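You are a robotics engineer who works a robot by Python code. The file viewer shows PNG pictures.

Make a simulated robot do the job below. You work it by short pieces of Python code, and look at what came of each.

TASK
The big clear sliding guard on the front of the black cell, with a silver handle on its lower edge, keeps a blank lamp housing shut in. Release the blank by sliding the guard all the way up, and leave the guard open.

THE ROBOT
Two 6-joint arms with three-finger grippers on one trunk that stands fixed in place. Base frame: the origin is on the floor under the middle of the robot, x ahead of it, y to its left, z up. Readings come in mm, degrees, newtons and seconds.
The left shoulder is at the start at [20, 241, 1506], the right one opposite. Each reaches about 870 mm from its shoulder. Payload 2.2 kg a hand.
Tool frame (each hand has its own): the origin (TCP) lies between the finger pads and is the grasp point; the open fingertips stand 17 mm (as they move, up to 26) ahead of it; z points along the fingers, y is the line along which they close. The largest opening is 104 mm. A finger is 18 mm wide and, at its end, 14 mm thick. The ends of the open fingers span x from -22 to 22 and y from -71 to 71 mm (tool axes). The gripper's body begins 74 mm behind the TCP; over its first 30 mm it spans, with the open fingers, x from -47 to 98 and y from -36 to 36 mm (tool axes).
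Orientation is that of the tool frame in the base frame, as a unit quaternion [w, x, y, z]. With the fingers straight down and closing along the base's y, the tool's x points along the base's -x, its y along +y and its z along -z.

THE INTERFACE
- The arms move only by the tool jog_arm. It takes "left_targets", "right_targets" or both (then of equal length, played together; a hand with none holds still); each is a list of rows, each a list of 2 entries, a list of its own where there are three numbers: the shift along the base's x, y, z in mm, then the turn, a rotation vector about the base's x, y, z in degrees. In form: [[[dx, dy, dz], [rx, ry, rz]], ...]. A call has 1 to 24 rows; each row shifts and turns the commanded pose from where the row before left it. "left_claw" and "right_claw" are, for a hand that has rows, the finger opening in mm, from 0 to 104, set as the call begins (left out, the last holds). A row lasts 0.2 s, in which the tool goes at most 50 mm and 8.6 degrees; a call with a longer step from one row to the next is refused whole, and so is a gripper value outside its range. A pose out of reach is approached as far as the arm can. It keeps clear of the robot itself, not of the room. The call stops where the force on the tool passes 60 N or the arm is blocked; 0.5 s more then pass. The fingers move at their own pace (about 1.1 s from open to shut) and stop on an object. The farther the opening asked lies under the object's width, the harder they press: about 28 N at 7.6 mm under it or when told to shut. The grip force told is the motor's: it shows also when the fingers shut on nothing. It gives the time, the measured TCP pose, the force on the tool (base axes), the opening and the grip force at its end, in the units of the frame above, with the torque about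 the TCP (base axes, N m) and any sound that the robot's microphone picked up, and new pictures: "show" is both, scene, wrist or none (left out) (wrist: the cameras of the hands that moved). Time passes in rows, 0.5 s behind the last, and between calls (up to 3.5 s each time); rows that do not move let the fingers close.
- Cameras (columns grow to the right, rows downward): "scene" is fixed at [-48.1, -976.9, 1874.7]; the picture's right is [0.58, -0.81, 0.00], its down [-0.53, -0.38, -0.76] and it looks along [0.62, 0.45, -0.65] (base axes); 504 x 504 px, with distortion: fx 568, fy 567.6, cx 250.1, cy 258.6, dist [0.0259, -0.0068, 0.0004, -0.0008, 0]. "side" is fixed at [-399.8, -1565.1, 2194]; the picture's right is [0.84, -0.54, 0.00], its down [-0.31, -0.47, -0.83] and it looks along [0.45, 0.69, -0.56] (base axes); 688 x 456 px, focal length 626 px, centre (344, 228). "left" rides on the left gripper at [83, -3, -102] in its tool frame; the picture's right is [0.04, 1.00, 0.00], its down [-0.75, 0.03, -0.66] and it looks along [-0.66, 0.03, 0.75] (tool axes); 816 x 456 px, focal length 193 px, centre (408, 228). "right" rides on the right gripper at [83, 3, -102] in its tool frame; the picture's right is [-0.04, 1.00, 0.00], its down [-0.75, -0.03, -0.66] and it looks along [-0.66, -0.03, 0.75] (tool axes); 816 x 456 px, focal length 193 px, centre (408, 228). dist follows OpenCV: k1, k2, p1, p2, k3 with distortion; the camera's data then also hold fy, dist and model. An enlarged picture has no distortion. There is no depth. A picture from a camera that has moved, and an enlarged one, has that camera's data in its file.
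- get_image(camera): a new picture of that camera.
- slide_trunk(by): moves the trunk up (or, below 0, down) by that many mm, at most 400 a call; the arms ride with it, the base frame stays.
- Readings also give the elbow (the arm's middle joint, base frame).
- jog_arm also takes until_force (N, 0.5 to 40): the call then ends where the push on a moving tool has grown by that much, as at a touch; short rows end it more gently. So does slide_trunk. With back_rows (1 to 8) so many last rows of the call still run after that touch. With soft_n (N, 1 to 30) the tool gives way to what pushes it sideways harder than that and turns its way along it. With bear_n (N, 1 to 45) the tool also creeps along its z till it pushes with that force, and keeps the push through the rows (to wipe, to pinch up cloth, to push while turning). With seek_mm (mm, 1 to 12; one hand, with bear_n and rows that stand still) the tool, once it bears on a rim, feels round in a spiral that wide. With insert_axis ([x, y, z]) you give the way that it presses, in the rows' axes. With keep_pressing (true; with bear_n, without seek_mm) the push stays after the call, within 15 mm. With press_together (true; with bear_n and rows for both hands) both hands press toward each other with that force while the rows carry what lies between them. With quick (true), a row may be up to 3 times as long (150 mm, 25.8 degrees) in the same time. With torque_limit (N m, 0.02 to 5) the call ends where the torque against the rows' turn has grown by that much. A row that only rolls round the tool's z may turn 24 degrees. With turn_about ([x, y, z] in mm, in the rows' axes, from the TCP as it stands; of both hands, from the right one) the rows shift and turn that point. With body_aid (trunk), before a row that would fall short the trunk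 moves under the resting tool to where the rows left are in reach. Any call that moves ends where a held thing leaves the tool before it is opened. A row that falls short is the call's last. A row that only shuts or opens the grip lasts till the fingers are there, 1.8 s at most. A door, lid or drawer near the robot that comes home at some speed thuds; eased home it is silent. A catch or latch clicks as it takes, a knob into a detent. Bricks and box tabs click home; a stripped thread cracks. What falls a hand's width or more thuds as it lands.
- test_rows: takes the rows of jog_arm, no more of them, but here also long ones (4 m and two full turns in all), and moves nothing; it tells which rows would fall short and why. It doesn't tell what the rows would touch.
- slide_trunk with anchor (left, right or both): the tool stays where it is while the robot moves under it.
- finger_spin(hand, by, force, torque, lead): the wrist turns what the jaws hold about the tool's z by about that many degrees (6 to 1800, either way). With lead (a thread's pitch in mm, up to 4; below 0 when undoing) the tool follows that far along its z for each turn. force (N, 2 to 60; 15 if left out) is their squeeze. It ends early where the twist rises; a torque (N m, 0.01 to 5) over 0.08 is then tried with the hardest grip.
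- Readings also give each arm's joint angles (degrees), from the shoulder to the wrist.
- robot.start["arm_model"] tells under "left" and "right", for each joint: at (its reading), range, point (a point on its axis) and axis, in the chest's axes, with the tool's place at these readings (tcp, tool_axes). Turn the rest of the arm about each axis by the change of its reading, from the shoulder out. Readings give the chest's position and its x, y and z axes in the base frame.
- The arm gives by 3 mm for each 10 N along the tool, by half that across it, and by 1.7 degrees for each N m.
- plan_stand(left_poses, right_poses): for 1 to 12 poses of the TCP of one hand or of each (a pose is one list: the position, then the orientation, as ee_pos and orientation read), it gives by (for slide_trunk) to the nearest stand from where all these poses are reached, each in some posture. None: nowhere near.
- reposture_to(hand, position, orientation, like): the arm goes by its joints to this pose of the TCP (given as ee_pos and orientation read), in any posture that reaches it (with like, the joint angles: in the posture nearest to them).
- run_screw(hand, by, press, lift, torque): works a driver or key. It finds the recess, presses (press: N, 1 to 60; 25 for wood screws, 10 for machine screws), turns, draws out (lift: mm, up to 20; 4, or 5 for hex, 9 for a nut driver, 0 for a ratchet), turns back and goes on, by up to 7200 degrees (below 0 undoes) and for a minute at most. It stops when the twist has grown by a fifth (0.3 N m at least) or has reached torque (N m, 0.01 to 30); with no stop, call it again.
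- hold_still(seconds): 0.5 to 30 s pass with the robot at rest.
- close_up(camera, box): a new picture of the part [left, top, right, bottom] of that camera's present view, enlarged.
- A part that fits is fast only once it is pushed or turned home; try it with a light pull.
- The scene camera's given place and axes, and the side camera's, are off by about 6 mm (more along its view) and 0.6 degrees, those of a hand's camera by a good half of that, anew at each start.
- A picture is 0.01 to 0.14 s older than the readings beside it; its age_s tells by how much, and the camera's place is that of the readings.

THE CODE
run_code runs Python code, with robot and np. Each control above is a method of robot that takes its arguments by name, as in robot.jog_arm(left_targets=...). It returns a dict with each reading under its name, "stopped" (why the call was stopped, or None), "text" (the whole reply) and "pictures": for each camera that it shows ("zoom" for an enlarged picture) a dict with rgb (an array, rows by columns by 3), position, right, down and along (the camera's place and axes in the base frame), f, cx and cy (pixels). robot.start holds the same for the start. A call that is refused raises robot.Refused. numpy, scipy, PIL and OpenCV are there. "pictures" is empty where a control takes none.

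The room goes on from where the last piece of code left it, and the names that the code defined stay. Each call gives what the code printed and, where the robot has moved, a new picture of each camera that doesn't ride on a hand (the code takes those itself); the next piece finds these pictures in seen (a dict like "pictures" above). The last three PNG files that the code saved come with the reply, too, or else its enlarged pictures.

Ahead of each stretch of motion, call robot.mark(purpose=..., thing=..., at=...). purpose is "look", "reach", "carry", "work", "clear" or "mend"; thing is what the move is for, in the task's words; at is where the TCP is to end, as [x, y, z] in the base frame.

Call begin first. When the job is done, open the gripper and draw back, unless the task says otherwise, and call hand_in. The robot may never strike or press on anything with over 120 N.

Request:
begin()

```text
The code runs in /workdir/runs/start0.
time_s: 0.0
left_ee_pos: [265.8, 331.0, 1461.9]
left_orientation: [0.0, -0.001, 1.0, 0.0]
left_ft_force: [1.2, 0.8, 0.4]
left_ft_torque: [0.03, -0.01, -0.02]
left_width: 104.0
left_grip_force: 0.1
left_joint angles: [12.8, 140.7, 0.0, 134.8, -41.8, 68.0, -151.2]
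left_elbow: [-8.7, 457.1, 1772.4]
right_ee_pos: [415.1, -459.9, 1559.6]
right_orientation: [0.0, 0.0, 1.0, 0.0]
right_ft_force: [0.3, -0.2, 0.8]
right_ft_torque: [0.01, -0.01, 0.0]
right_width: 104.0
right_grip_force: 0.0
right_joint angles: [-9.7, 146.4, 0.0, 86.0, 146.7, -83.5, -2.2]
right_elbow: [96.5, -430.8, 1784.5]
trunk travel left (down, up): [-698.0, 44.0]
chest position: [-0.1, 0.6, 1505.8]
chest axes: [[1.0, -0.0002, -0.0007], [0.0002, 1.0, 0.0], [0.0007, 0.0, 1.0]]
at 0 s; pictures: scene, side
```

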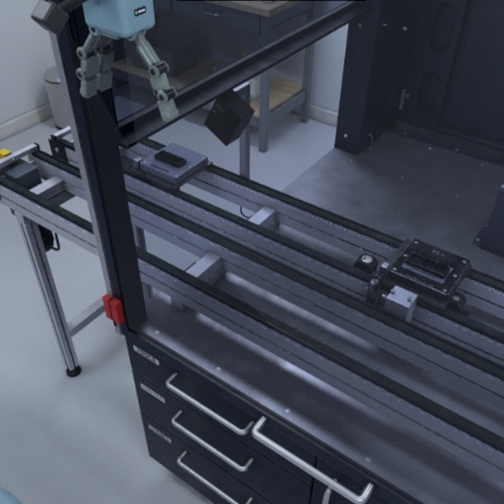

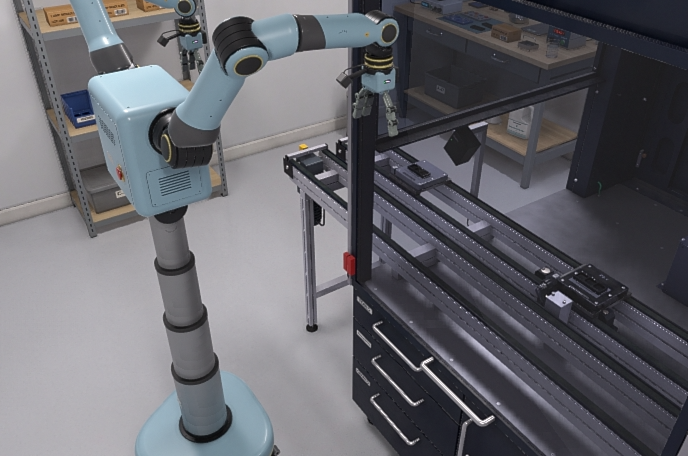

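```python
from PIL import Image
import json
print(robot.start.keys())
print(robot.start["arm_model"])
for c in ["left","right"]:
    r=robot.get_image(camera=c)
    p=r["pictures"][c]
    Image.fromarray(p["rgb"]).save(f"{c}.png")
    print({k:v for k,v in p.items() if k!="rgb"})
r=robot.close_up(camera="side",box=[330,230,600,456])
print(r["text"])
Image.fromarray(r["pictures"]["zoom"]["rgb"]).save("z.png")
```

```text
dict_keys(['stopped', 'text', 'time_s', 'left_ee_pos', 'left_orientation', 'left_ft_force', 'left_ft_torque', 'left_width', 'left_grip_force', 'left_joint angles', 'left_elbow', 'right_ee_pos', 'right_orientation', 'right_ft_force', 'right_ft_torque', 'right_width', 'right_grip_force', 'right_joint angles', 'right_elbow', 'trunk travel left (down, up)', 'chest position', 'chest axes', 'pictures', 'arm_model'])
{'left': {'at': [12.83, 140.69, 0.0, 134.79, -41.84, 68.01, -151.24], 'range': [[-66.0, 170.0], [-23.0, 147.0], [0.0, 0.0], [2.0, 144.0], [-164.0, 164.0], [-115.0, 115.0], [-172.0, 172.0]], 'point': [[19.7, 170.2, 0.2], [19.7, 241.2, 0.2], [1.9, 306.4, 77.9], [-9.7, 458.6, 265.9], [89.9, 427.0, 249.1], [265.1, 330.9, 168.6], [265.1, 330.9, 113.6]], 'axis': [[0.0, -1.0, 0.0], [0.975, 0.0, 0.2224], [0.0, 0.0, 0.0], [0.1409, 0.7738, -0.6176], [-0.8131, 0.4463, 0.3737], [0.4816, 0.8764, 0.0014], [-0.0015, -0.0008, 1.0]], 'slides': [False, False, False, False, False, False, False], 'tcp': [265.4, 331.1, -43.6], 'tool_axes': [[-1.0, 0.0005, -0.0015], [0.0005, 1.0, 0.0008], [0.0015, 0.0008, -1.0]]}, 'right': {'at': [-9.7, 146.4, 0.0, 86.04, 146.68, -83.53, -2.19], 'range': [[-66.0, 170.0], [-23.0, 147.0], [0.0, 0.0], [2.0, 144.0], [-164.0, 164.0], [-115.0, 115.0], [-172.0, 172.0]], 'point': [[19.7, -170.2, 0.2], [19.7, -241.2, 0.3], [34.1, -298.2, 84.8],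 [97.8, -431.1, 276.9], [200.6, -451.8, 290.9], [414.5, -460.0, 266.9], [414.6, -460.0, 211.9]], 'axis': [[0.0, -1.0, 0.0], [-0.9857, 0.0, 0.1683], [0.0, 0.0, 0.0], [0.0931, 0.8329, 0.5455], [0.9931, -0.0382, -0.1113], [-0.0384, -0.9993, 0.0004], [0.0013, -0.0005, -1.0]], 'slides': [False, False, False, False, False, False, False], 'tcp': [414.8, -460.1, 54.8], 'tool_axes': [[-1.0, 0.0001, -0.0013], [0.0001, 1.0, -0.0005], [0.0013, -0.0005, -1.0]]}}
{'position': array([ 183.3,  327.7, 1565. ]), 'right': array([-3.980e-02,  9.992e-01,  3.000e-04]), 'down': array([0.7523, 0.0297, 0.6583]), 'along': array([ 0.6577,  0.0264, -0.7528]), 'f': 192.9, 'cx': 408.0, 'cy': 228.0, 'age_s': 0.048}
{'position': array([ 332.9, -458.2, 1663.5]), 'right': array([4.070e-02, 9.992e-01, 4.000e-04]), 'down': array([ 0.7534, -0.0309,  0.6567]), 'along': array([ 0.6563, -0.0264, -0.7541]), 'f': 192.9, 'cx': 408.0, 'cy': 228.0, 'age_s': 0.016}
2.02 times; it has an f, cx and cy of its own
at 0 s; pictures: left.png, right.png, z.png
```

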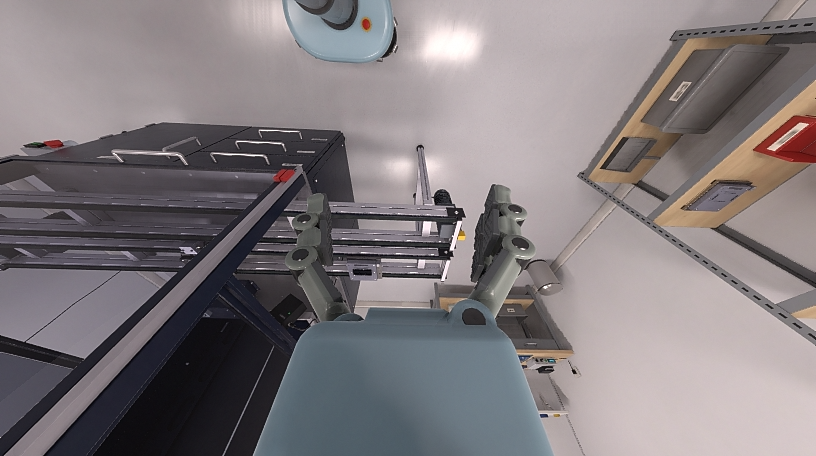

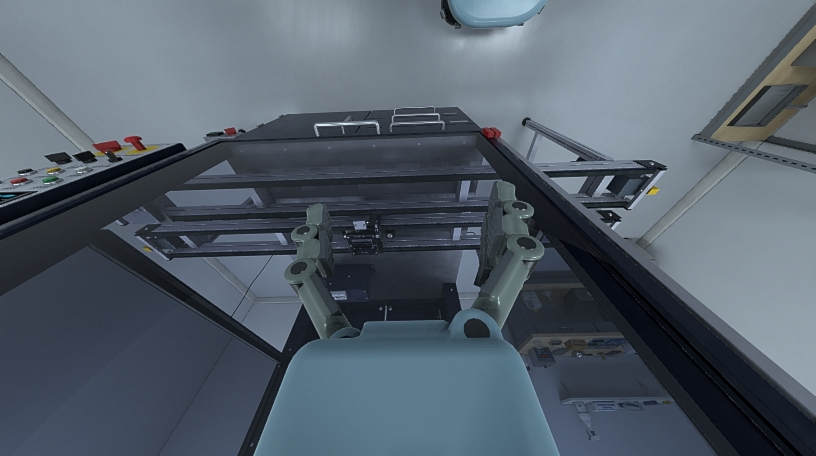

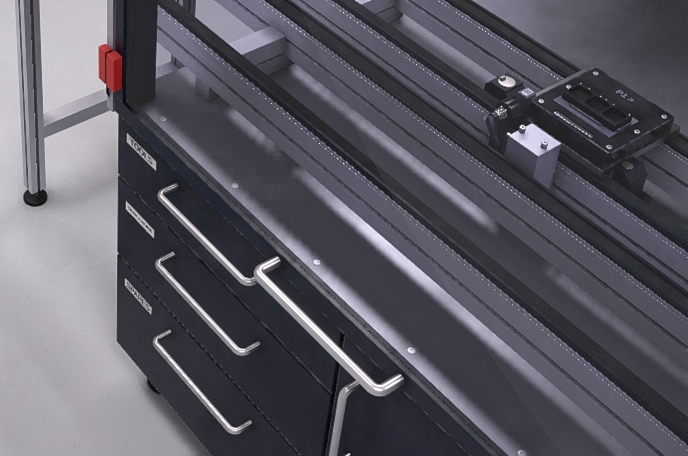

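```python
Z={}
def zoom(name,cam,box):
    r=robot.close_up(camera=cam,box=box)
    p=r["pictures"]["zoom"]; Z[name]=p
    Image.fromarray(p["rgb"]).save(name+".png")
    print(name,p["rgb"].shape,{k:v for k,v in p.items() if k!="rgb"})
    return p
zoom("zs","scene",[240,390,390,504])
zoom("zd","side",[400,345,520,440])
zoom("zr","right",[300,95,460,160])
```

```text
zs (504, 504, 3) {'position': array([ -48.1, -976.9, 1874.7]), 'right': array([ 0.585 , -0.8111,  0.    ]), 'down': array([-0.5252, -0.3788, -0.7621]), 'along': array([ 0.6181,  0.4458, -0.6475]), 'f': 1913.6, 'cx': 33.6, 'cy': -363.6, 'age_s': 0.028}
zd (456, 688, 3) {'position': array([ -399.8, -1565.1,  2194. ]), 'right': array([ 0.839 , -0.5442,  0.    ]), 'down': array([-0.3064, -0.4723, -0.8265]), 'along': array([ 0.4497,  0.6934, -0.563 ]), 'f': 3006.8, 'cx': -212.8, 'cy': -561.6, 'age_s': 0.02}
zr (456, 816, 3) {'position': array([ 332.9, -458.2, 1663.5]), 'right': array([4.070e-02, 9.992e-01, 4.000e-04]), 'down': array([ 0.7534, -0.0309,  0.6567]), 'along': array([ 0.6563, -0.0264, -0.7541]), 'f': 983.8, 'cx': 550.8, 'cy': 740.5, 'age_s': 0.016}
at 0 s; pictures: zs.png, zd.png, zr.png
```

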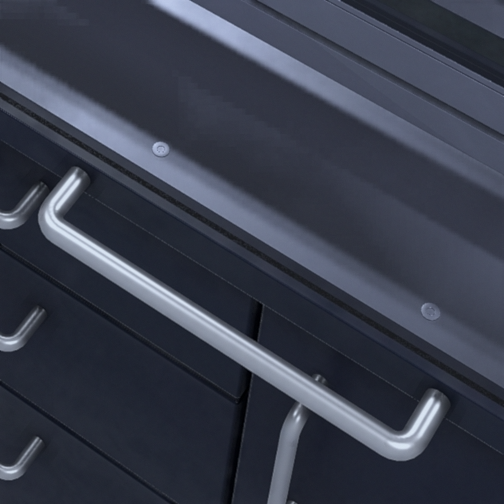

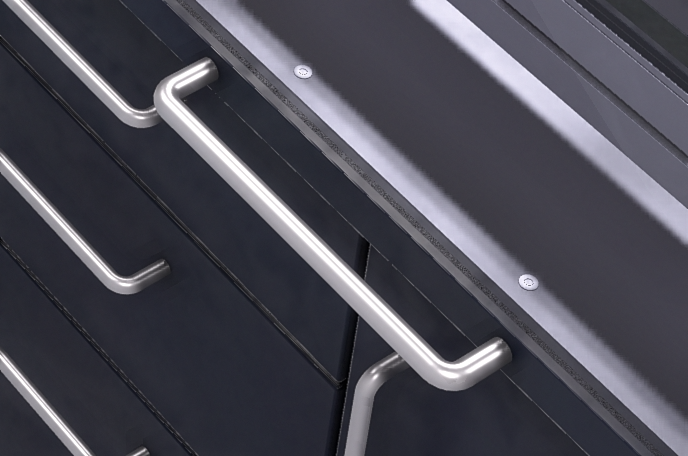

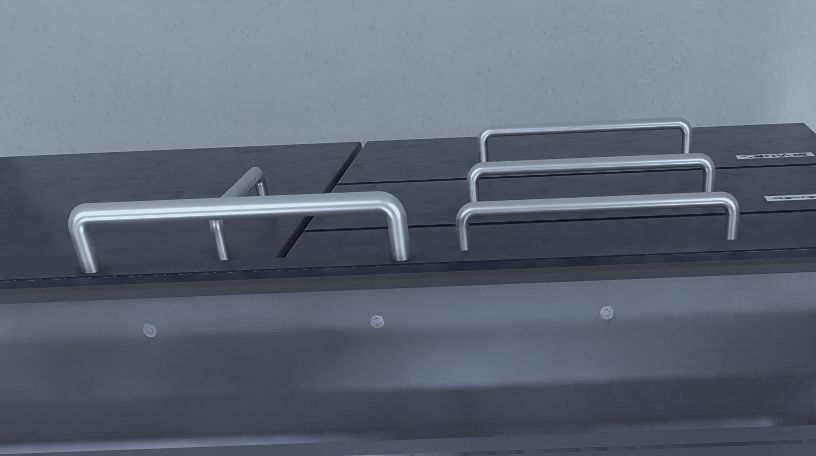

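```python
def ray(p,u,v):
    d=np.array(p["along"])+np.array(p["right"])*(u-p["cx"])/p["f"]+np.array(p["down"])*(v-p["cy"])/p["f"]
    return np.array(p["position"],float),d/np.linalg.norm(d)
def tri(obs):
    A=np.zeros((3,3));b=np.zeros(3);R=[]
    for p,u,v in obs:
        o,d=ray(p,u,v);M=np.eye(3)-np.outer(d,d);A+=M;b+=M@o;R.append((o,M))
    x=np.linalg.solve(A,b)
    return x.round(1),[round(float(np.linalg.norm(M@(x-o))),1) for o,M in R]
def proj(p,x):
    d=np.array(x,float)-p["position"]
    z=d@p["along"]
    return np.array([p["cx"]+p["f"]*(d@p["right"])/z,p["cy"]+p["f"]*(d@p["down"])/z])
pts={"footL":[(80,177),(209,68),(400,257)],"footR":[(439,400),(502,349),(91,269)],
"cornL":[(44,221),(158,95),(396,199)],"cornR":[(399,453),(449,383),(77,212)],
"scr1":[(161,149),(303,72),(377,321)],"scr2":[(430,311),(528,283),(150,330)]}
for k,v in pts.items():
    print(k,tri([(Z[n],*q) for n,q in zip(["zs","zd","zr"],v)]))
zoom("zl","left",[90,120,250,200])
zoom("zd2","side",[330,0,688,240])
zoom("zr2","right",[440,100,640,300])
```

```text
footL (array([ 552.1, -585.9,  806.4]), [4.2, 2.9, 4.5])
footR (array([ 554. , -841.9,  801. ]), [3.8, 1.9, 2.7])
cornL (array([ 512.3, -584.3,  803.6]), [3.5, 2.6, 2.9])
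cornR (array([ 513.4, -839.4,  797.6]), [5.9, 3.6, 2.7])
scr1 (array([ 604.8, -614.3,  798.1]), [4.3, 2.9, 3.4])
scr2 (array([ 606.2, -811. ,  794. ]), [4.3, 2.7, 3.0])
zl (456, 816, 3) {'position': array([ 183.3,  327.7, 1565. ]), 'right': array([-3.980e-02,  9.992e-01,  3.000e-04]), 'down': array([0.7523, 0.0297, 0.6583]), 'along': array([ 0.6577,  0.0264, -0.7528]), 'f': 983.8, 'cx': 1621.8, 'cy': 574.8, 'age_s': 0.048}
zd2 (456, 688, 3) {'position': array([ -399.8, -1565.1,  2194. ]), 'right': array([ 0.839 , -0.5442,  0.    ]), 'down': array([-0.3064, -0.4723, -0.8265]), 'along': array([ 0.4497,  0.6934, -0.563 ]), 'f': 1190.2, 'cx': 34.4, 'cy': 433.2, 'age_s': 0.02}
zr2 (456, 816, 3) {'position': array([ 332.9, -458.2, 1663.5]), 'right': array([4.070e-02, 9.992e-01, 4.000e-04]), 'down': array([ 0.7534, -0.0309,  0.6567]), 'along': array([ 0.6563, -0.0264, -0.7541]), 'f': 439.8, 'cx': 107.0, 'cy': 291.8, 'age_s': 0.016}
at 0 s; pictures: zl.png, zd2.png, zr2.png
```

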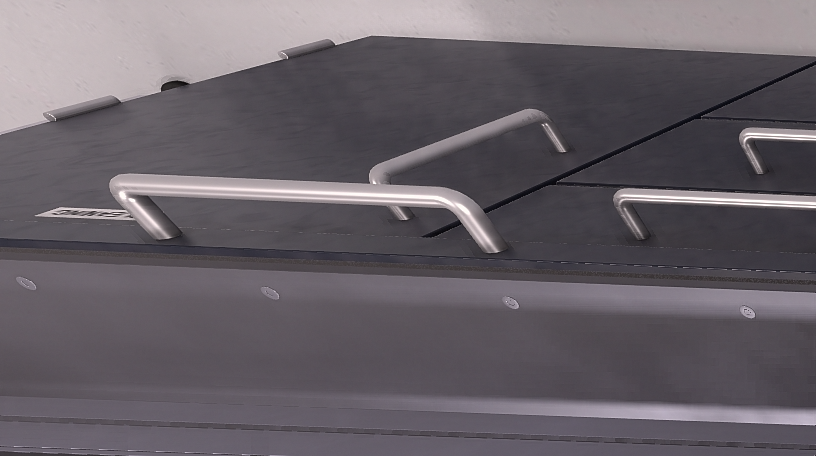

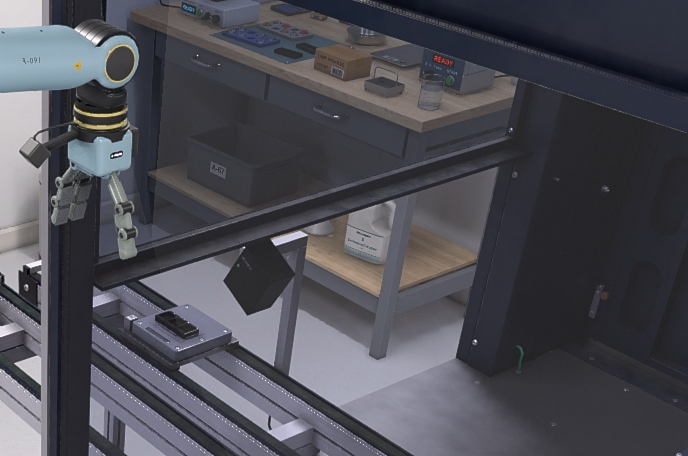

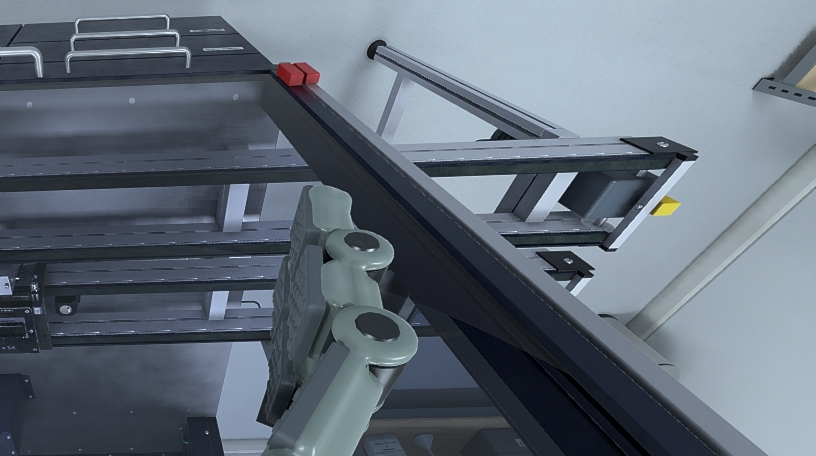

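```python
L={"footL":(493,247),"footR":(167,234),"cornL":(455,198),"cornR":(115,183),"scr1":(511,302),"scr2":(270,293)}
for k,v in pts.items():
    obs=[(Z[n],*q) for n,q in zip(["zs","zd","zr"],v)]+[(Z["zl"],*L[k])]
    print(k,tri(obs),tri(obs[2:]))
zoom("a","left",[0,150,330,456])
zoom("b","right",[0,100,330,456])
zoom("c","right",[480,150,816,456])
```

```text
footL (array([ 554.7, -581.9,  792.7]), [5.6, 3.5, 10.0, 11.8]) (array([ 559. , -595.4,  770.9]), [5.7, 5.7])
footR (array([ 555.1, -840.6,  790.6]), [4.5, 4.3, 8.1, 11.9]) (array([ 559.1, -859.8,  767.9]), [5.2, 5.2])
cornL (array([ 513.6, -581.1,  792.7]), [5.5, 2.7, 7.5, 10.2]) (array([ 515.6, -591.7,  775.1]), [4.6, 4.6])
cornR (array([ 513. , -838.6,  790.9]), [6.0, 4.7, 6.4, 9.9]) (array([ 514.7, -853.5,  773.7]), [4.7, 4.7])
scr1 (array([ 607.8, -610.7,  784.6]), [6.2, 3.4, 9.2, 11.9]) (array([ 612.7, -624.2,  763.1]), [5.5, 5.5])
scr2 (array([ 607.4, -809.7,  784.1]), [5.5, 3.3, 8.1, 11.5]) (array([ 612.3, -827.2,  762.8]), [5.4, 5.4])
a (456, 816, 3) {'position': array([ 183.3,  327.7, 1565. ]), 'right': array([-3.980e-02,  9.992e-01,  3.000e-04]), 'down': array([0.7523, 0.0297, 0.6583]), 'along': array([ 0.6577,  0.0264, -0.7528]), 'f': 287.5, 'cx': 608.0, 'cy': 116.2, 'age_s': 0.048}
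b (456, 816, 3) {'position': array([ 332.9, -458.2, 1663.5]), 'right': array([4.070e-02, 9.992e-01, 4.000e-04]), 'down': array([ 0.7534, -0.0309,  0.6567]), 'along': array([ 0.6563, -0.0264, -0.7541]), 'f': 247.1, 'cx': 522.6, 'cy': 164.0, 'age_s': 0.016}
c (456, 816, 3) {'position': array([ 332.9, -458.2, 1663.5]), 'right': array([4.070e-02, 9.992e-01, 4.000e-04]), 'down': array([ 0.7534, -0.0309,  0.6567]), 'along': array([ 0.6563, -0.0264, -0.7541]), 'f': 287.5, 'cx': 208.0, 'cy': 116.2, 'age_s': 0.016}
at 0 s; pictures: a.png, b.png, c.png
```

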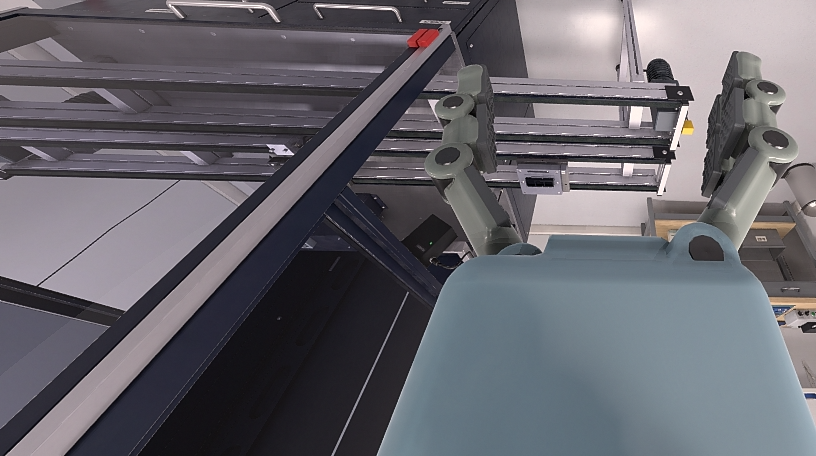

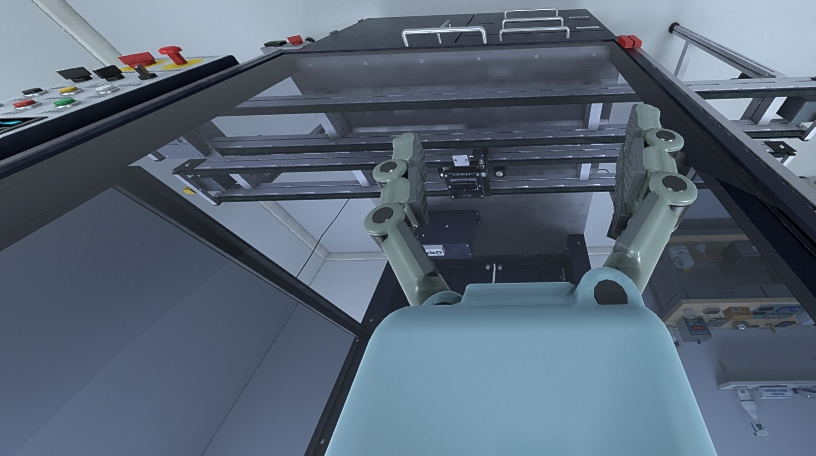

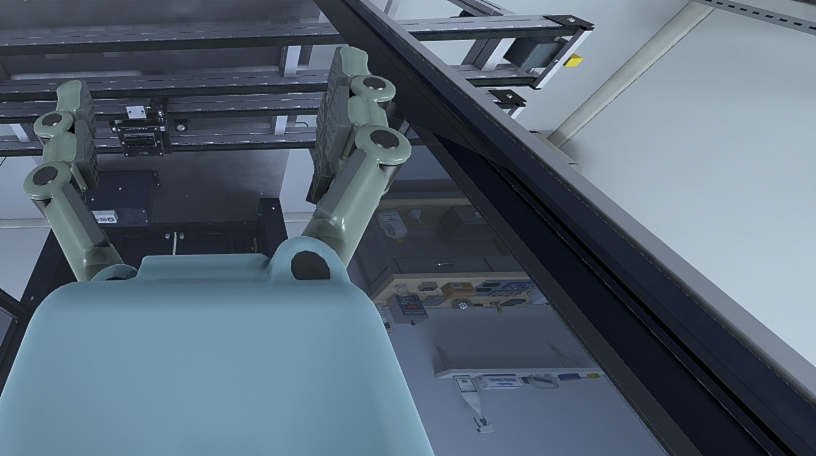

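```python
from scipy.spatial.transform import Rotation as Rot
from scipy.optimize import least_squares
def onplane(p,u,v,ax,val):
    o,d=ray(p,u,v);return (o+d*(val-o[ax])/d[ax]).round(1)
# header's lower edge
for uv in [(330,15),(500,75),(686,140)]:
    print("header",onplane(Z["zd2"],*uv,0,570))
# door handle
print("door handle top foot",tri([(Z["zs"],319,380),(Z["zr"],223,258),(Z["zl"],403,216)]))
print("door handle top corner",tri([(Z["zs"],291,420),(Z["zr"],214,220),(Z["zl"],376,177),(Z["zd"],367,380)]))
M=robot.start["arm_model"]["right"]
def fk(q,links=False):
    T=np.eye(4);P=[]
    for i in range(7):
        a=np.array(M["axis"][i]);p=np.array(M["point"][i])
        P.append(T[:3,:3]@p+T[:3,3])
        if np.linalg.norm(a)<.5: continue
        R=Rot.from_rotvec(a/np.linalg.norm(a)*np.radians(q[i]-M["at"][i])).as_matrix()
        S=np.eye(4);S[:3,:3]=R;S[:3,3]=p-R@p
        T=T@S
    pos=T[:3,:3]@np.array(M["tcp"])+T[:3,3]
    R=T[:3,:3]@np.array(M["tool_axes"]).T
    return (pos,R,P) if links else (pos,R)
lo=np.array([r[0] for r in M["range"]]);hi=np.array([r[1] for r in M["range"]])
idx=[0,1,3,4,5,6]
def ik(pos,R,q0):
    def f(x):
        q=np.zeros(7);q[idx]=x
        p,Rr=fk(q)
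        return np.r_[p-pos,300*Rot.from_matrix(Rr@R.T).as_rotvec()]
    s=least_squares(f,np.clip(np.array(q0)[idx],lo[idx]+1e-3,hi[idx]-1e-3),bounds=(lo[idx],hi[idx]))
    q=np.zeros(7);q[idx]=s.x
    return q,np.linalg.norm(s.fun)
def toolR(tilt,sgn):
    t=np.radians(tilt)
    z=np.array([np.cos(t),0,-np.sin(t)]);x=np.array([0,sgn,0.]);y=np.cross(z,x)
    return np.c_[x,y,z]
rng=np.random.default_rng(0)
for sgn in (1,-1):
  for dz in (-310,0,300):
    sols=[]
    for k in range(25):
        q,e=ik(np.array([513,-712,dz]),toolR(0,sgn),rng.uniform(lo,hi))
        if e<1 and not any(np.abs(q-s).max()<2 for s in sols): sols.append(q)
    print(sgn,dz)
    for s in sols: print("   ",s.round(0),fk(s,True)[2][3].round(0))
```

```text
header [ 570.  -647.9 1848.8]
header [ 570.  -871.1 1843.7]
header [  570.  -1060.9  1840. ]
door handle top foot (array([ 575.3, -760. ,  690.2]), [7.6, 9.8, 10.8])
door handle top corner (array([ 542.5, -759.1,  689.4]), [7.2, 11.2, 12.3, 1.3])
1 -310
    [  7.  54.   0.  47.  -9.  39. 151.] [  75. -518. -196.]
1 0
1 300
    [ 99.  55.   0.  49.  57. -76.  56.] [ 207. -523.   61.]
    [  -6.  125.    0.   49.    7.   38. -151.] [  69. -523.  192.]
-1 -310
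    [  7.  54.   0.  47.  -9.  39. -29.] [  75. -518. -196.]
-1 0
-1 300
    [ -6. 125.   0.  49.   7.  38.  29.] [  69. -523.  192.]
    [  99.   55.    0.   49. -123.   76.   56.] [ 207. -523.   61.]
    [  99.   55.    0.   49.   57.  -76. -124.] [ 207. -523.   61.]
at 0 s; pictures: none, as the robot has not moved
```

```python
qs=np.array(robot.start["right_joint angles"])
def sweep(y,tilt,sgn,q0,dzs):
    q=np.array(q0,float);out=[]
    for dz in dzs:
        q2,e=ik(np.array([513,y,dz]),toolR(tilt,sgn),q)
        out.append((dz,q2,e))
        q=q2
    return out
for y,tilt in [(-712,0),(-760,0),(-712,10),(-740,10),(-712,15),(-712,20)]:
    print("B",y,tilt)
    for dz,q,e in sweep(y,tilt,1,[7,54,0,47,160,-39,-29],range(-400,301,50)):
        print("  ",dz,q[idx].round(0),round(e,1))
```

```text
B -712 0
   -400 [ 28.  44.  11. 158. -59. -38.] 13.7
   -350 [ 16.  49.  32. 164. -48. -32.] 0.0
   -300 [ 12.  54.  42. 164. -42. -25.] 12.7
   -250 [  9.  59.  50. 164. -37. -18.] 22.1
   -200 [  7.  65.  56. 164. -33. -12.] 29.2
   -150 [  6.  70.  61. 164. -30.  -6.] 34.1
   -100 [  5.  76.  64. 164. -28.   0.] 36.9
   -50 [  6.  81.  66. 164. -26.   6.] 37.5
   0 [  6.  87.  67. 164. -26.  11.] 35.7
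   50 [ 11.  90.  68. 154. -27.  24.] 31.0
   100 [ 20.  90.  69. 134. -30.  42.] 19.9
   150 [ 28.  90.  72. 121. -33.  55.] 2.7
   200 [ 10. 108.  67. 160. -27.  36.] 0.0
   250 [  8. 114.  65. 164. -28.  38.] 11.8
   300 [  7. 120.  63. 164. -29.  44.] 28.1
B -760 0
   -400 [ 28.  47.  11. 156. -57. -35.] 42.5
   -350 [ 31.  49.  11. 153. -59. -31.] 19.9
   -300 [ 31.  52.  15. 151. -58. -26.] 0.0
   -250 [ 14.  59.  40. 162. -44. -19.] 0.0
   -200 [ 11.  65.  47. 164. -39. -13.] 5.6
   -150 [  9.  70.  52. 164. -37.  -7.] 11.0
   -100 [  8.  75.  55. 164. -34.  -2.] 13.9
   -50 [  8.  80.  58. 164. -33.   4.] 14.4
   0 [  8.  86.  60. 164. -32.  10.] 12.4
   50 [ 10.  90.  61. 160. -31.  17.] 7.8
   100 [ 10.  96.  61. 161. -31.  22.] 0.0
   150 [  8. 102.  61. 164. -31.  26.] 8.9
   200 [  8. 107.  61. 164. -31.  31.] 20.8
   250 [  7. 113.  60. 164. -31.  36.] 34.9
   300 [  6. 118.  58. 164. -32.  42.] 50.9
B -712 10
   -400 [ 23.  47.  22. 148. -49. -26.] 0.0
   -350 [  9.  53.  45. 154. -36. -17.] 0.0
   -300 [  1.  60.  57. 160. -29. -12.] 0.0
   -250 [ -3.  67.  63. 164. -25.  -8.] 4.7
   -200 [ -4.  74.  66. 164. -24.  -2.] 13.9
   -150 [ -5.  80.  68. 164. -23.   4.] 21.9
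   -100 [ -4.  85.  68. 164. -24.  10.] 28.1
   -50 [ -2.  90.  68. 161. -26.  18.] 31.8
   0 [  8.  90.  68. 139. -30.  37.] 29.7
   50 [ 18.  90.  69. 124. -36.  51.] 20.5
   100 [ 26.  90.  71. 114. -40.  60.] 5.2
   150 [ 10. 106.  68. 143. -33.  49.] 0.0
   200 [  2. 116.  61. 161. -36.  42.] 0.0
   250 [  1. 121.  58. 164. -38.  44.] 11.4
   300 [  0. 126.  55. 164. -40.  48.] 28.3
B -740 10
   -400 [ 31.  47.  11. 144. -54. -28.] 14.5
   -350 [ 20.  52.  29. 147. -46. -18.] 0.0
   -300 [ 10.  58.  46. 152. -37. -10.] 0.0
   -250 [  3.  66.  55. 157. -31.  -5.] 0.0
   -200 [ -2.  73.  61. 164. -28.  -3.] 2.4
   -150 [ -3.  79.  63. 164. -27.   3.] 9.9
   -100 [ -3.  85.  63. 164. -28.   9.] 15.5
   -50 [ -2.  90.  63. 164. -29.  14.] 18.7
   0 [  8.  90.  64. 144. -33.  31.] 16.8
   50 [ 17.  90.  65. 130. -37.  44.] 8.4
   100 [ 10. 100.  65. 144. -34.  42.] 0.0
   150 [  1. 110.  59. 162. -36.  35.] 0.0
   200 [  0. 115.  57. 164. -38.  38.] 10.6
   250 [  0. 120.  55. 164. -39.  43.] 24.9
   300 [ -0. 125.  52. 164. -41.  47.] 41.6
B -712 15
   -400 [ 17.  49.  32. 143. -42. -17.] 0.0
   -350 [  7.  55.  49. 145. -33.  -7.] 0.0
   -300 [  0.  62.  59. 149. -27.  -0.] 0.0
   -250 [ -6.  71.  66. 158. -22.   1.] 0.0
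   -200 [-10.  79.  69. 164. -21.   4.] 7.8
   -150 [-10.  85.  69. 164. -22.  10.] 17.9
   -100 [ -9.  90.  68. 163. -24.  15.] 25.8
   -50 [  2.  90.  68. 142. -29.  35.] 28.4
   0 [ 12.  90.  69. 126. -35.  49.] 23.6
   50 [ 20.  90.  70. 115. -41.  58.] 12.4
   100 [ 16.  99.  71. 125. -38.  58.] 0.0
   150 [  5. 111.  65. 148. -37.  49.] 0.0
   200 [ -2. 119.  57. 162. -41.  44.] 0.0
   250 [ -3. 124.  54. 164. -43.  46.] 12.7
   300 [ -3. 129.  50. 164. -45.  50.] 30.1
B -712 20
   -400 [ 15.  50.  37. 134. -38.  -6.] 0.0
   -350 [  7.  57.  52. 134. -31.   5.] 0.0
   -300 [  0.  64.  61. 136. -27.  13.] 0.0
   -250 [ -6.  73.  67. 143. -23.  17.] 0.0
   -200 [-15.  84.  71. 164. -19.   9.] 3.4
   -150 [-14.  90.  70. 164. -22.  15.] 15.5
   -100 [ -5.  90.  69. 143. -27.  34.] 22.7
   -50 [  5.  90.  69. 128. -34.  48.] 22.7
   0 [ 14.  90.  70. 117. -40.  57.] 15.7
   50 [ 23.  90.  72. 109. -46.  64.] 2.8
   100 [  7. 106.  68. 136. -39.  55.] 0.0
   150 [  0. 115.  62. 151. -41.  49.] 0.0
   200 [ -6. 123.  53. 163. -46.  45.] 0.0
   250 [ -6. 127.  49. 164. -49.  48.] 15.0
   300 [ -6. 131.  46. 164. -51.  51.] 33.1
at 0 s; pictures: none, as the robot has not moved
```

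```python
for y,tilt in [(-712,0),(-760,0),(-712,15),(-712,25)]:
    print("A",y,tilt)
    for dz,q,e in sweep(y,tilt,1,[-6,125,0,49,160,-38,29],range(300,-251,-50)):
        print("  ",dz,q[idx].round(0),round(e,1))
```

```text
A -712 0
   300 [  7. 120.  63. 164. -29.  44.] 28.1
   250 [  8. 114.  65. 164. -28.  38.] 11.8
   200 [ 10. 108.  67. 160. -27.  36.] 0.0
   150 [ 28.  90.  72. 121. -33.  55.] 2.7
   100 [ 20.  90.  69. 134. -30.  42.] 19.9
   50 [ 11.  90.  68. 154. -27.  24.] 31.0
   0 [  6.  87.  67. 164. -26.  11.] 35.7
   -50 [  6.  81.  66. 164. -26.   6.] 37.5
   -100 [  5.  76.  64. 164. -28.   0.] 36.9
   -150 [  6.  70.  61. 164. -30.  -6.] 34.1
   -200 [  7.  65.  56. 164. -33. -12.] 29.2
   -250 [  9.  59.  50. 164. -37. -18.] 22.1
A -760 0
   300 [  6. 118.  58. 164. -32.  42.] 50.9
   250 [  7. 113.  60. 164. -31.  36.] 34.9
   200 [  8. 107.  61. 164. -31.  31.] 20.8
   150 [  8. 102.  61. 164. -31.  26.] 8.9
   100 [ 10.  96.  61. 161. -31.  22.] 0.0
   50 [ 10.  90.  61. 160. -31.  17.] 7.8
   0 [  8.  86.  60. 164. -32.  10.] 12.4
   -50 [  8.  80.  58. 164. -33.   4.] 14.4
   -100 [  8.  75.  55. 164. -34.  -2.] 13.9
   -150 [  9.  70.  52. 164. -37.  -7.] 11.0
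   -200 [ 11.  65.  47. 164. -39. -13.] 5.6
   -250 [ 14.  59.  40. 162. -44. -19.] 0.0
A -712 15
   300 [ -3. 129.  50. 164. -45.  50.] 30.1
   250 [ -3. 124.  54. 164. -43.  46.] 12.7
   200 [ -2. 119.  57. 162. -41.  44.] 0.0
   150 [  5. 111.  65. 148. -37.  49.] 0.0
   100 [ 16.  99.  71. 125. -38.  58.] 0.0
   50 [ 20.  90.  70. 115. -41.  58.] 12.4
   0 [ 12.  90.  69. 126. -35.  49.] 23.6
   -50 [  2.  90.  68. 142. -29.  35.] 28.4
   -100 [ -9.  90.  68. 163. -24.  15.] 25.8
   -150 [-10.  85.  69. 164. -22.  10.] 17.9
   -200 [-10.  79.  69. 164. -21.   4.] 7.8
   -250 [ -6.  71.  66. 158. -22.   1.] 0.0
A -712 25
   300 [-10. 133.  41. 164. -56.  52.] 37.0
   250 [ -9. 129.  45. 164. -54.  50.] 18.3
   200 [-10. 126.  48. 164. -52.  47.] 2.0
   150 [ -5. 119.  57. 155. -46.  49.] 0.0
   100 [  1. 111.  65. 142. -42.  53.] 0.0
   50 [  8. 102.  70. 126. -41.  59.] 0.0
   0 [ 17.  90.  71. 110. -46.  63.] 6.3
   -50 [  8.  90.  70. 118. -39.  56.] 15.1
   -100 [ -1.  90.  70. 129. -32.  47.] 17.4
   -150 [-11.  90.  70. 144. -25.  34.] 12.7
   -200 [-20.  90.  72. 164. -19.  15.] 1.0
   -250 [ -4.  74.  68. 128. -25.  32.] 0.0
at 0 s; pictures: none, as the robot has not moved
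```

```python
for y,tilt in [(-740,0),(-770,0),(-770,10),(-785,8)]:
    print("B",y,tilt)
    for dz,q,e in sweep(y,tilt,-1,[7,54,0,47,-9,39,-29],range(-340,301,40)):
        print("  ",dz,q[idx].round(0),round(e,1))
chest=np.array(robot.start["chest position"])
for sgn,q0 in [(-1,[7,54,0,47,-9,39,-29])]:
    q,e=ik(np.array([430,-770,-300]),toolR(10,sgn),q0);print(q.round(0),e)
    p0=fk(qs)[0];p1=fk(q)[0]
    for s in np.linspace(0,1,11):
        p,R,P=fk(qs+(q-qs)*s,True)
        u=(p1-p0)/np.linalg.norm(p1-p0);d=p-p0;dev=np.linalg.norm(d-u*np.clip(d@u,0,np.linalg.norm(p1-p0)))
        print(round(s,1),(p+chest).round(0),R[:,2].round(2),"wrist",(P[5]+chest).round(0),"dev",round(dev))
```

```text
B -740 0
   -340 [ 32.  49.  11. -27.  60. -31.] 2.9
   -300 [ 15.  54.  36. -17.  46. -25.] 0.0
   -260 [  8.  59.  47. -11.  39. -22.] 0.0
   -220 [  2.  65.  55.  -4.  34. -22.] 0.0
   -180 [ -4.  72.  61.   7.  31. -24.] 0.0
   -140 [-12.  81.  65.  25.  29. -31.] 0.0
   -100 [-20.  90.  65.  40.  32. -36.] 7.5
   -60 [-12.  90.  64.  26.  30. -23.] 16.3
   -20 [-4. 90. 63.  9. 29. -8.] 20.9
   20 [ 4. 90. 63. -9. 29.  8.] 20.9
   60 [ 12.  90.  64. -26.  30.  23.] 16.4
   100 [ 20.  90.  65. -40.  32.  36.] 7.6
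   140 [ 12.  99.  65. -26.  29.  32.] 0.0
   180 [  4. 108.  61.  -7.  31.  24.] 0.0
   220 [ -2. 115.  55.   3.  34.  22.] 0.0
   260 [ -8. 121.  47.  11.  39.  23.] 0.0
   300 [-15. 126.  36.  17.  46.  25.] 0.0
B -770 0
   -340 [ 32.  50.  11. -28.  58. -30.] 22.1
   -300 [ 35.  52.  11. -32.  60. -26.] 6.2
   -260 [ 22.  57.  30. -24.  50. -19.] 0.0
   -220 [ 14.  62.  42. -18.  43. -15.] 0.0
   -180 [  9.  67.  49. -13.  38. -12.] 0.0
   -140 [  4.  73.  54.  -7.  35. -11.] 0.0
   -100 [ -1.  80.  58.   1.  32. -11.] 0.0
   -60 [-12.  90.  60.  23.  33. -20.] 0.9
   -20 [-4. 90. 59.  8. 32. -7.] 5.1
   20 [ 4. 90. 59. -8. 32.  7.] 5.1
   60 [ 12.  90.  60. -23.  33.  20.] 1.0
   100 [  1. 100.  58.  -1.  32.  11.] 0.0
   140 [ -4. 107.  54.   7.  35.  11.] 0.0
   180 [ -9. 113.  49.  13.  38.  12.] 0.0
   220 [-14. 118.  42.  18.  43.  15.] 0.0
   260 [-22. 123.  30.  24.  50.  19.] 0.0
   300 [-35. 128.  11.  32.  60.  26.] 5.9
B -770 10
   -340 [ 35.  52.  11. -42.  55. -21.] 8.7
   -300 [ 25.  56.  27. -39.  49. -11.] 0.0
   -260 [ 16.  61.  40. -35.  42.  -4.] 0.0
   -220 [ 11.  66.  48. -32.  38.   1.] 0.0
   -180 [  7.  72.  53. -29.  35.   5.] 0.0
   -140 [  3.  78.  57. -24.  33.   7.] 0.0
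   -100 [ -3.  85.  59. -14.  31.   7.] 0.0
   -60 [ -5.  90.  59. -10.  31.   9.] 2.6
   -20 [  3.  90.  59. -25.  33.  21.] 2.9
   20 [  5.  94.  60. -26.  34.  26.] 0.0
   60 [ -2. 101.  57. -14.  35.  23.] 0.0
   100 [ -6. 107.  54.  -6.  37.  22.] 0.0
   140 [-10. 113.  49.   0.  41.  23.] 0.0
   180 [-15. 118.  42.   6.  46.  24.] 0.0
   220 [-23. 123.  30.  13.  53.  26.] 0.0
   260 [-36. 128.  11.  22.  64.  31.] 5.8
   300 [-33. 130.  11.  19.  64.  34.] 21.4
B -785 8
   -340 [ 34.  52.  11. -40.  55. -22.] 21.1
   -300 [ 38.  54.  11. -44.  57. -18.] 6.5
   -260 [ 26.  59.  28. -39.  50.  -9.] 0.0
   -220 [ 19.  63.  39. -36.  44.  -2.] 0.0
   -180 [ 14.  68.  46. -33.  40.   3.] 0.0
   -140 [ 12.  73.  50. -32.  38.   8.] 0.0
   -100 [ 10.  78.  53. -31.  37.  12.] 0.0
   -60 [ 11.  81.  55. -33.  37.  18.] 0.0
   -20 [ 18.  82.  55. -43.  39.  27.] 0.0
   20 [ 30.  80.  54. -59.  45.  36.] 0.0
   60 [ 46.  76.  52. -75.  54.  43.] 0.0
   100 [ 62.  71.  49. -90.  62.  45.] 0.0
   140 [  78.   66.   43. -104.   70.   45.] 0.0
   180 [  95.   61.   35. -118.   75.   42.] 0.0
   220 [ 118.   56.   16. -136.   74.   34.] 0.0
   260 [ 127.   54.   11. -144.   72.   34.] 12.9
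   300 [ 131.   52.   11. -148.   72.   37.] 27.9
[-12.  68.   0.  50.   3.  41. -24.] 2.1804184674043917e-13
0.0 [ 415. -460. 1561.] [ 0. -0. -1.] wrist [ 414. -460. 1773.] dev 0
0.1 [ 460. -544. 1550.] [ 0.24 -0.13 -0.96] wrist [ 409. -516. 1754.] dev 71
0.2 [ 494. -628. 1545.] [ 0.45 -0.27 -0.85] wrist [ 400. -570. 1726.] dev 138
0.3 [ 514. -705. 1540.] [ 0.6  -0.39 -0.7 ] wrist [ 388. -622. 1688.] dev 195
0.4 [ 521. -770. 1531.] [ 0.7  -0.48 -0.53] wrist [ 372. -669. 1642.] dev 236
0.5 [ 518. -820. 1512.] [ 0.77 -0.52 -0.36] wrist [ 354. -709. 1589.] dev 258
0.6 [ 509. -850. 1482.] [ 0.83 -0.51 -0.22] wrist [ 332. -742. 1528.] dev 256
0.7 [ 496. -860. 1435.] [ 0.89 -0.45 -0.12] wrist [ 308. -765. 1461.] dev 230
0.8 [ 480. -850. 1373.] [ 0.94 -0.34 -0.08] wrist [ 281. -778. 1390.] dev 178
0.9 [ 459. -819. 1295.] [ 0.98 -0.19 -0.1 ] wrist [ 252. -780. 1317.] dev 101
1.0 [ 430. -769. 1206.] [ 0.98  0.   -0.17] wrist [ 221. -769. 1243.] dev 0
at 0 s; pictures: none, as the robot has not moved
```

```python
def toolR2(tilt,yaw,sgn): return Rot.from_euler('z',yaw,degrees=True).as_matrix()@toolR(tilt,sgn)
hull=np.array([[sx*22,sy*71,26] for sx in(-1,1) for sy in(-1,1)]+[[x,sy*40,-74] for x in(-47,98) for sy in(-1,1)]+[[125,sy*25,z] for sy in(-1,1) for z in(-80,-130)],float)
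def pathstat(qa,qb,n=21):
    p0=fk(qa)[0];p1=fk(qb)[0];Ln=np.linalg.norm(p1-p0);u=(p1-p0)/Ln
    dev=0;mx=-1e9;zmin=1e9;ymin=1e9
    for s in np.linspace(0,1,n):
        p,R=fk(qa+(qb-qa)*s);d=p-p0
        dev=max(dev,np.linalg.norm(d-u*np.clip(d@u,0,Ln)))
        H=p+hull@R.T;mx=max(mx,H[:,0].max());ymin=min(ymin,H[:,1].min());zmin=min(zmin,p[2])
    return round(dev),round(mx),round(ymin),round(min(p0[2],p1[2])-zmin)
res=[]
for sgn in(-1,):
 for x in(280,330,380):
  for y in(-600,-680,-760):
   for dz in(-260,-320):
    for tilt in(10,30,50):
      q,e=ik(np.array([x,y,dz]),toolR2(tilt,0,sgn),[-20,60,0,60,0,40,-29])
      if e<.5: res.append((pathstat(qs,q),x,y,dz,tilt,q[idx].round(0)))
for r in sorted(res,key=lambda r:r[0][1])[:40]: print(r)
```

```text
((219, 576, -916, 0), 380, -760, -320, 10, array([-32.,  73.,  56.,  30.,  44., -41.]))
((207, 601, -896, 0), 330, -760, -320, 10, array([-57.,  82.,  61.,  60.,  56., -55.]))
at 0 s; pictures: none, as the robot has not moved
```

```python
def sweep2(x,y,tilt,yaw,sgn,q0,dzs):
    q=np.array(q0,float);out=[]
    for dz in dzs:
        q,e=ik(np.array([x,y,dz]),toolR2(tilt,yaw,sgn),q)
        out.append((dz,q,e))
    return out
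for y,tilt,yaw in [(-785,10,0),(-790,12,0),(-760,12,8),(-740,12,14)]:
    print("B",y,tilt,yaw)
    for dz,q,e in sweep2(513,y,tilt,yaw,1,[20,58,0,30,145,-45,-9],range(-320,241,40)):
        print("  ",dz,q[idx].round(0),round(e,1))
res=[]
for x in(300,350,400,430):
  for y in(-650,-720,-790):
   for dz in(-200,-280,-360):
    for tilt in(12,30,50,70):
      q,e=ik(np.array([x,y,dz]),toolR2(tilt,0,1),[-10,60,0,50,140,-40,0])
      if e<.5: res.append((pathstat(qs,q),x,y,dz,tilt,q[idx].round(0)))
for r in sorted(res,key=lambda r:r[0][0])[:60]: print(r)
```

```text
B -785 10 0
   -320 [ 37.  54.  11. 135. -56. -18.] 11.4
   -280 [ 32.  57.  20. 135. -53. -11.] 0.0
   -240 [ 21.  62.  36. 140. -46.  -2.] 0.0
   -200 [ 16.  67.  44. 142. -42.   4.] 0.0
   -160 [ 13.  71.  49. 144. -39.   9.] 0.0
   -120 [ 11.  76.  52. 145. -38.  14.] 0.0
   -80 [ 12.  80.  54. 143. -38.  19.] 0.0
   -40 [ 16.  81.  55. 136. -39.  27.] 0.0
   0 [ 27.  80.  54. 123. -45.  35.] 0.0
   40 [ 41.  76.  53. 107. -53.  42.] 0.0
   80 [ 57.  72.  50.  92. -61.  45.] 0.0
   120 [ 73.  67.  45.  78. -69.  46.] 0.0
   160 [ 89.  63.  37.  65. -75.  43.] 0.0
   200 [109.  58.  24.  50. -77.  38.] 0.0
   240 [125.  54.  11.  36. -73.  34.] 8.8
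B -790 12 0
   -320 [ 38.  54.  11. 132. -55. -16.] 12.8
   -280 [ 38.  57.  14. 129. -55. -11.] 0.0
   -240 [ 24.  62.  34. 135. -47.   1.] 0.0
   -200 [ 19.  66.  42. 137. -43.   7.] 0.0
   -160 [ 17.  71.  47. 137. -41.  13.] 0.0
   -120 [ 16.  75.  50. 136. -41.  19.] 0.0
   -80 [ 18.  78.  52. 133. -41.  25.] 0.0
   -40 [ 24.  79.  53. 125. -44.  31.] 0.0
   0 [ 35.  77.  52. 113. -50.  38.] 0.0
   40 [ 48.  74.  50.  99. -58.  43.] 0.0
   80 [ 64.  70.  46.  86. -66.  44.] 0.0
   120 [ 80.  65.  41.  72. -73.  44.] 0.0
   160 [ 96.  61.  32.  58. -77.  40.] 0.0
   200 [121.  56.  11.  39. -74.  32.] 2.1
   240 [126.  54.  11.  34. -74.  35.] 15.1
B -760 12 8
   -320 [ 38.  54.  11. 129. -62. -17.] 12.5
   -280 [ 38.  56.  15. 127. -63. -11.] 0.0
   -240 [ 24.  61.  34. 134. -55.  -1.] 0.0
   -200 [ 20.  66.  42. 137. -51.   5.] 0.0
   -160 [ 17.  70.  47. 138. -49.  10.] 0.0
   -120 [ 16.  74.  50. 139. -48.  15.] 0.0
   -80 [ 19.  77.  52. 136. -49.  20.] 0.0
   -40 [ 25.  78.  53. 129. -51.  27.] 0.0
   0 [ 35.  77.  52. 118. -57.  33.] 0.0
   40 [ 49.  74.  50. 104. -64.  38.] 0.0
   80 [ 64.  70.  46.  91. -72.  41.] 0.0
   120 [ 80.  65.  41.  77. -78.  41.] 0.0
   160 [ 96.  61.  32.  63. -83.  38.] 0.0
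   200 [121.  56.  11.  43. -80.  30.] 2.0
   240 [126.  54.  11.  38. -80.  32.] 14.9
B -740 12 14
   -320 [ 38.  54.  11. 127. -67. -17.] 14.7
   -280 [ 42.  56.  11. 123. -70. -13.] 2.1
   -240 [ 28.  61.  31. 132. -62.  -2.] 0.0
   -200 [ 22.  65.  40. 135. -58.   4.] 0.0
   -160 [ 20.  69.  45. 136. -56.   9.] 0.0
   -120 [ 20.  73.  49. 136. -55.  14.] 0.0
   -80 [ 23.  75.  50. 134. -56.  19.] 0.0
   -40 [ 29.  76.  51. 127. -59.  25.] 0.0
   0 [ 39.  75.  50. 117. -63.  31.] 0.0
   40 [ 52.  72.  48. 105. -70.  35.] 0.0
   80 [ 66.  68.  44.  92. -77.  38.] 0.0
   120 [ 82.  64.  38.  79. -83.  38.] 0.0
   160 [ 99.  60.  29.  64. -87.  35.] 0.0
   200 [121.  56.  11.  46. -85.  28.] 4.4
   240 [126.  54.  11.  42. -85.  31.] 17.2
((39, 528, -697, 0), 430, -650, -280, 70, array([-25., 100.,  83., 107., -47.,  80.]))
((42, 536, -767, 0), 430, -720, -200, 70, array([-24., 106.,  66., 124., -56.,  62.]))
((57, 512, -767, 0), 400, -720, -280, 70, array([-15.,  90.,  70., 103., -58.,  66.]))
((58, 533, -697, 0), 400, -650, -360, 70, array([-39.,  99.,  83., 111., -33.,  76.]))
((67, 546, -837, 0), 400, -790, -200, 70, array([-38., 109.,  47., 145., -60.,  42.]))
((82, 517, -837, 0), 430, -790, -200, 50, array([  4.,  84.,  55., 109., -58.,  47.]))
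((83, 538, -772, 0), 430, -720, -360, 50, array([-12.,  74.,  66., 105., -38.,  51.]))
((86, 561, -767, 0), 430, -720, -360, 30, array([-22.,  73.,  66., 161., -23.,  -0.]))
((86, 553, -837, 0), 430, -790, -280, 30, array([-15.,  79.,  53., 155., -37.,   9.]))
((98, 546, -837, 0), 350, -790, -360, 50, array([-33.,  84.,  54., 151., -37.,  17.]))
((98, 506, -731, 0), 430, -650, -360, 70, array([  2.,  67.,  77.,  72., -67.,  77.]))
((106, 492, -784, 0), 400, -720, -360, 70, array([  2.,  70.,  64.,  80., -65.,  63.]))
((113, 506, -786, 0), 430, -720, -280, 70, array([ 16.,  70.,  64.,  74., -78.,  65.]))
((116, 510, -843, 0), 430, -790, -280, 50, array([  9.,  74.,  50., 100., -57.,  42.]))
((117, 532, -843, 0), 400, -790, -360, 30, array([ -7.,  67.,  43., 147., -42.,   1.]))
((131, 514, -850, 0), 400, -790, -360, 50, array([  3.,  69.,  45., 107., -51.,  32.]))
((132, 487, -849, 0), 350, -790, -360, 70, array([  4.,  72.,  48.,  88., -66.,  46.]))
((143, 506, -806, 0), 430, -720, -360, 70, array([ 16.,  63.,  58.,  69., -72.,  60.]))
((147, 519, -860, 0), 430, -790, -360, 30, array([  7.,  63.,  36., 132., -46.,   5.]))
((152, 502, -864, 0), 400, -790, -360, 12, array([  5.,  59.,  26., 162., -56., -22.]))
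((167, 476, -863, 0), 400, -790, -280, 70, array([ 29.,  68.,  44.,  68., -81.,  48.]))
((174, 501, -872, 0), 430, -790, -360, 50, array([ 18.,  64.,  37.,  93., -56.,  31.]))
((208, 506, -883, 0), 430, -790, -200, 70, array([ 54.,  64.,  38.,  48., -93.,  45.]))
((213, 476, -891, 0), 400, -790, -360, 70, array([ 31.,  62.,  33.,  64., -74.,  40.]))
((223, 506, -893, 0), 430, -790, -280, 70, array([ 45.,  62.,  33.,  53., -83.,  42.]))
at 0 s; pictures: none, as the robot has not moved
```

```python
hull=np.array([[sx*22,sy*50,26] for sx in(-1,1) for sy in(-1,1)]+[[x,sy*40,-74] for x in(-47,98) for sy in(-1,1)]+[[125,sy*25,z] for sy in(-1,1) for z in(-80,-130)],float)
R0=fk(qs)[1]
res=[]
for p1 in [(415,-460,54),(370,-540,30),(350,-560,30),(340,-600,10)]:
  q1,e1=ik(np.array(p1),R0,qs)
  print(p1,q1[idx].round(0),round(e1,1))
  for x,y,dz,tilt in [(420,-785,-250,40),(420,-785,-250,50),(420,-785,-270,35),(410,-785,-280,40),(430,-785,-270,30),(430,-795,-260,30)]:
      q,e=ik(np.array([x,y,dz]),toolR2(tilt,0,1),[10,65,0,45,130,-45,20])
      print("    ",(x,y,dz,tilt),q[idx].round(0),round(e,1),pathstat(q1,q))
for a in [((420,-785,-250),50),((430,-795,-260),30)]:
  q=np.array([10,65,0,45,130,-45,20.])
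  for s in np.linspace(0,1,6):
    p=np.array(a[0])*(1-s)+s*np.array([513,-785,-260]);t=a[1]*(1-s)+10*s
    q,e=ik(p,toolR2(t,0,1),q);print(p,t,q[idx].round(0),round(e,1))
```

```text
(415, -460, 54) [-10. 146.  86. 147. -83.  -2.] 0.0
     (420, -785, -250, 40) [-25.  90.  54. 156. -39.  19.] 9.4 (79, 551, -839, 0)
     (420, -785, -250, 50) [-13.  87.  56. 124. -47.  41.] 0.0 (73, 526, -832, 0)
     (420, -785, -270, 35) [-26.  86.  55. 164. -36.   9.] 5.4 (85, 554, -836, 0)
     (410, -785, -280, 40) [-31.  89.  55. 164. -36.  12.] 5.6 (87, 554, -836, 0)
     (430, -785, -270, 30) [-21.  82.  55. 164. -35.   6.] 2.2 (84, 553, -833, 0)
     (430, -795, -260, 30) [-19.  83.  53. 162. -37.   7.] 0.0 (84, 551, -842, 0)
(370, -540, 30) [ -1. 130.  87. 130. -91.  -2.] 0.0
     (420, -785, -250, 40) [-25.  90.  54. 156. -39.  19.] 9.4 (78, 530, -839, 0)
     (420, -785, -250, 50) [-13.  87.  56. 124. -47.  41.] 0.0 (55, 509, -832, 0)
     (420, -785, -270, 35) [-26.  86.  55. 164. -36.   9.] 5.4 (87, 533, -836, 0)
     (410, -785, -280, 40) [-31.  89.  55. 164. -36.  12.] 5.6 (89, 531, -836, 0)
     (430, -785, -270, 30) [-21.  82.  55. 164. -35.   6.] 2.2 (85, 535, -833, 0)
     (430, -795, -260, 30) [-19.  83.  53. 162. -37.   7.] 0.0 (82, 533, -842, 0)
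(350, -560, 30) [  4. 124.  88. 124. -95.  -2.] 0.0
     (420, -785, -250, 40) [-25.  90.  54. 156. -39.  19.] 9.4 (84, 525, -839, 0)
     (420, -785, -250, 50) [-13.  87.  56. 124. -47.  41.] 0.0 (56, 505, -832, 0)
     (420, -785, -270, 35) [-26.  86.  55. 164. -36.   9.] 5.4 (94, 529, -836, 0)
     (410, -785, -280, 40) [-31.  89.  55. 164. -36.  12.] 5.6 (96, 525, -836, 0)
     (430, -785, -270, 30) [-21.  82.  55. 164. -35.   6.] 2.2 (93, 532, -833, 0)
     (430, -795, -260, 30) [-19.  83.  53. 162. -37.   7.] 0.0 (90, 529, -842, 0)
(340, -600, 10) [  7. 117.  85. 117. -99.  -5.] 0.0
     (420, -785, -250, 40) [-25.  90.  54. 156. -39.  19.] 9.4 (82, 516, -839, 0)
     (420, -785, -250, 50) [-13.  87.  56. 124. -47.  41.] 0.0 (51, 498, -832, 0)
     (420, -785, -270, 35) [-26.  86.  55. 164. -36.   9.] 5.4 (94, 520, -836, 0)
     (410, -785, -280, 40) [-31.  89.  55. 164. -36.  12.] 5.6 (95, 515, -836, 0)
     (430, -785, -270, 30) [-21.  82.  55. 164. -35.   6.] 2.2 (94, 524, -833, 0)
     (430, -795, -260, 30) [-19.  83.  53. 162. -37.   7.] 0.0 (91, 521, -842, 0)
[ 420. -785. -250.] 50.0 [-13.  87.  56. 124. -47.  41.] 0.0
[ 438.6 -785.  -252. ] 42.0 [ -7.  82.  55. 125. -44.  36.] 0.0
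[ 457.2 -785.  -254. ] 34.0 [ -1.  76.  53. 127. -42.  28.] 0.0
[ 475.8 -785.  -256. ] 25.999999999999996 [  6.  71.  48. 131. -41.  19.] 0.0
[ 494.4 -785.  -258. ] 18.0 [ 14.  65.  42. 135. -43.   7.] 0.0
[ 513. -785. -260.] 10.0 [ 25.  59.  30. 139. -48.  -6.] 0.0
[ 430. -795. -260.] 30.0 [-19.  83.  53. 162. -37.   7.] 0.0
[ 446.6 -793.  -260. ] 26.0 [ -7.  76.  50. 150. -39.  10.] 0.0
[ 463.2 -791.  -260. ] 22.0 [  2.  71.  47. 144. -41.   8.] 0.0
[ 479.8 -789.  -260. ] 17.999999999999996 [  9.  67.  43. 142. -42.   5.] 0.0
[ 496.4 -787.  -260. ] 13.999999999999998 [ 17.  63.  38. 140. -45.   0.] 0.0
[ 513. -785. -260.] 10.0 [ 25.  59.  30. 139. -48.  -6.] 0.0
at 0 s; pictures: none, as the robot has not moved
```

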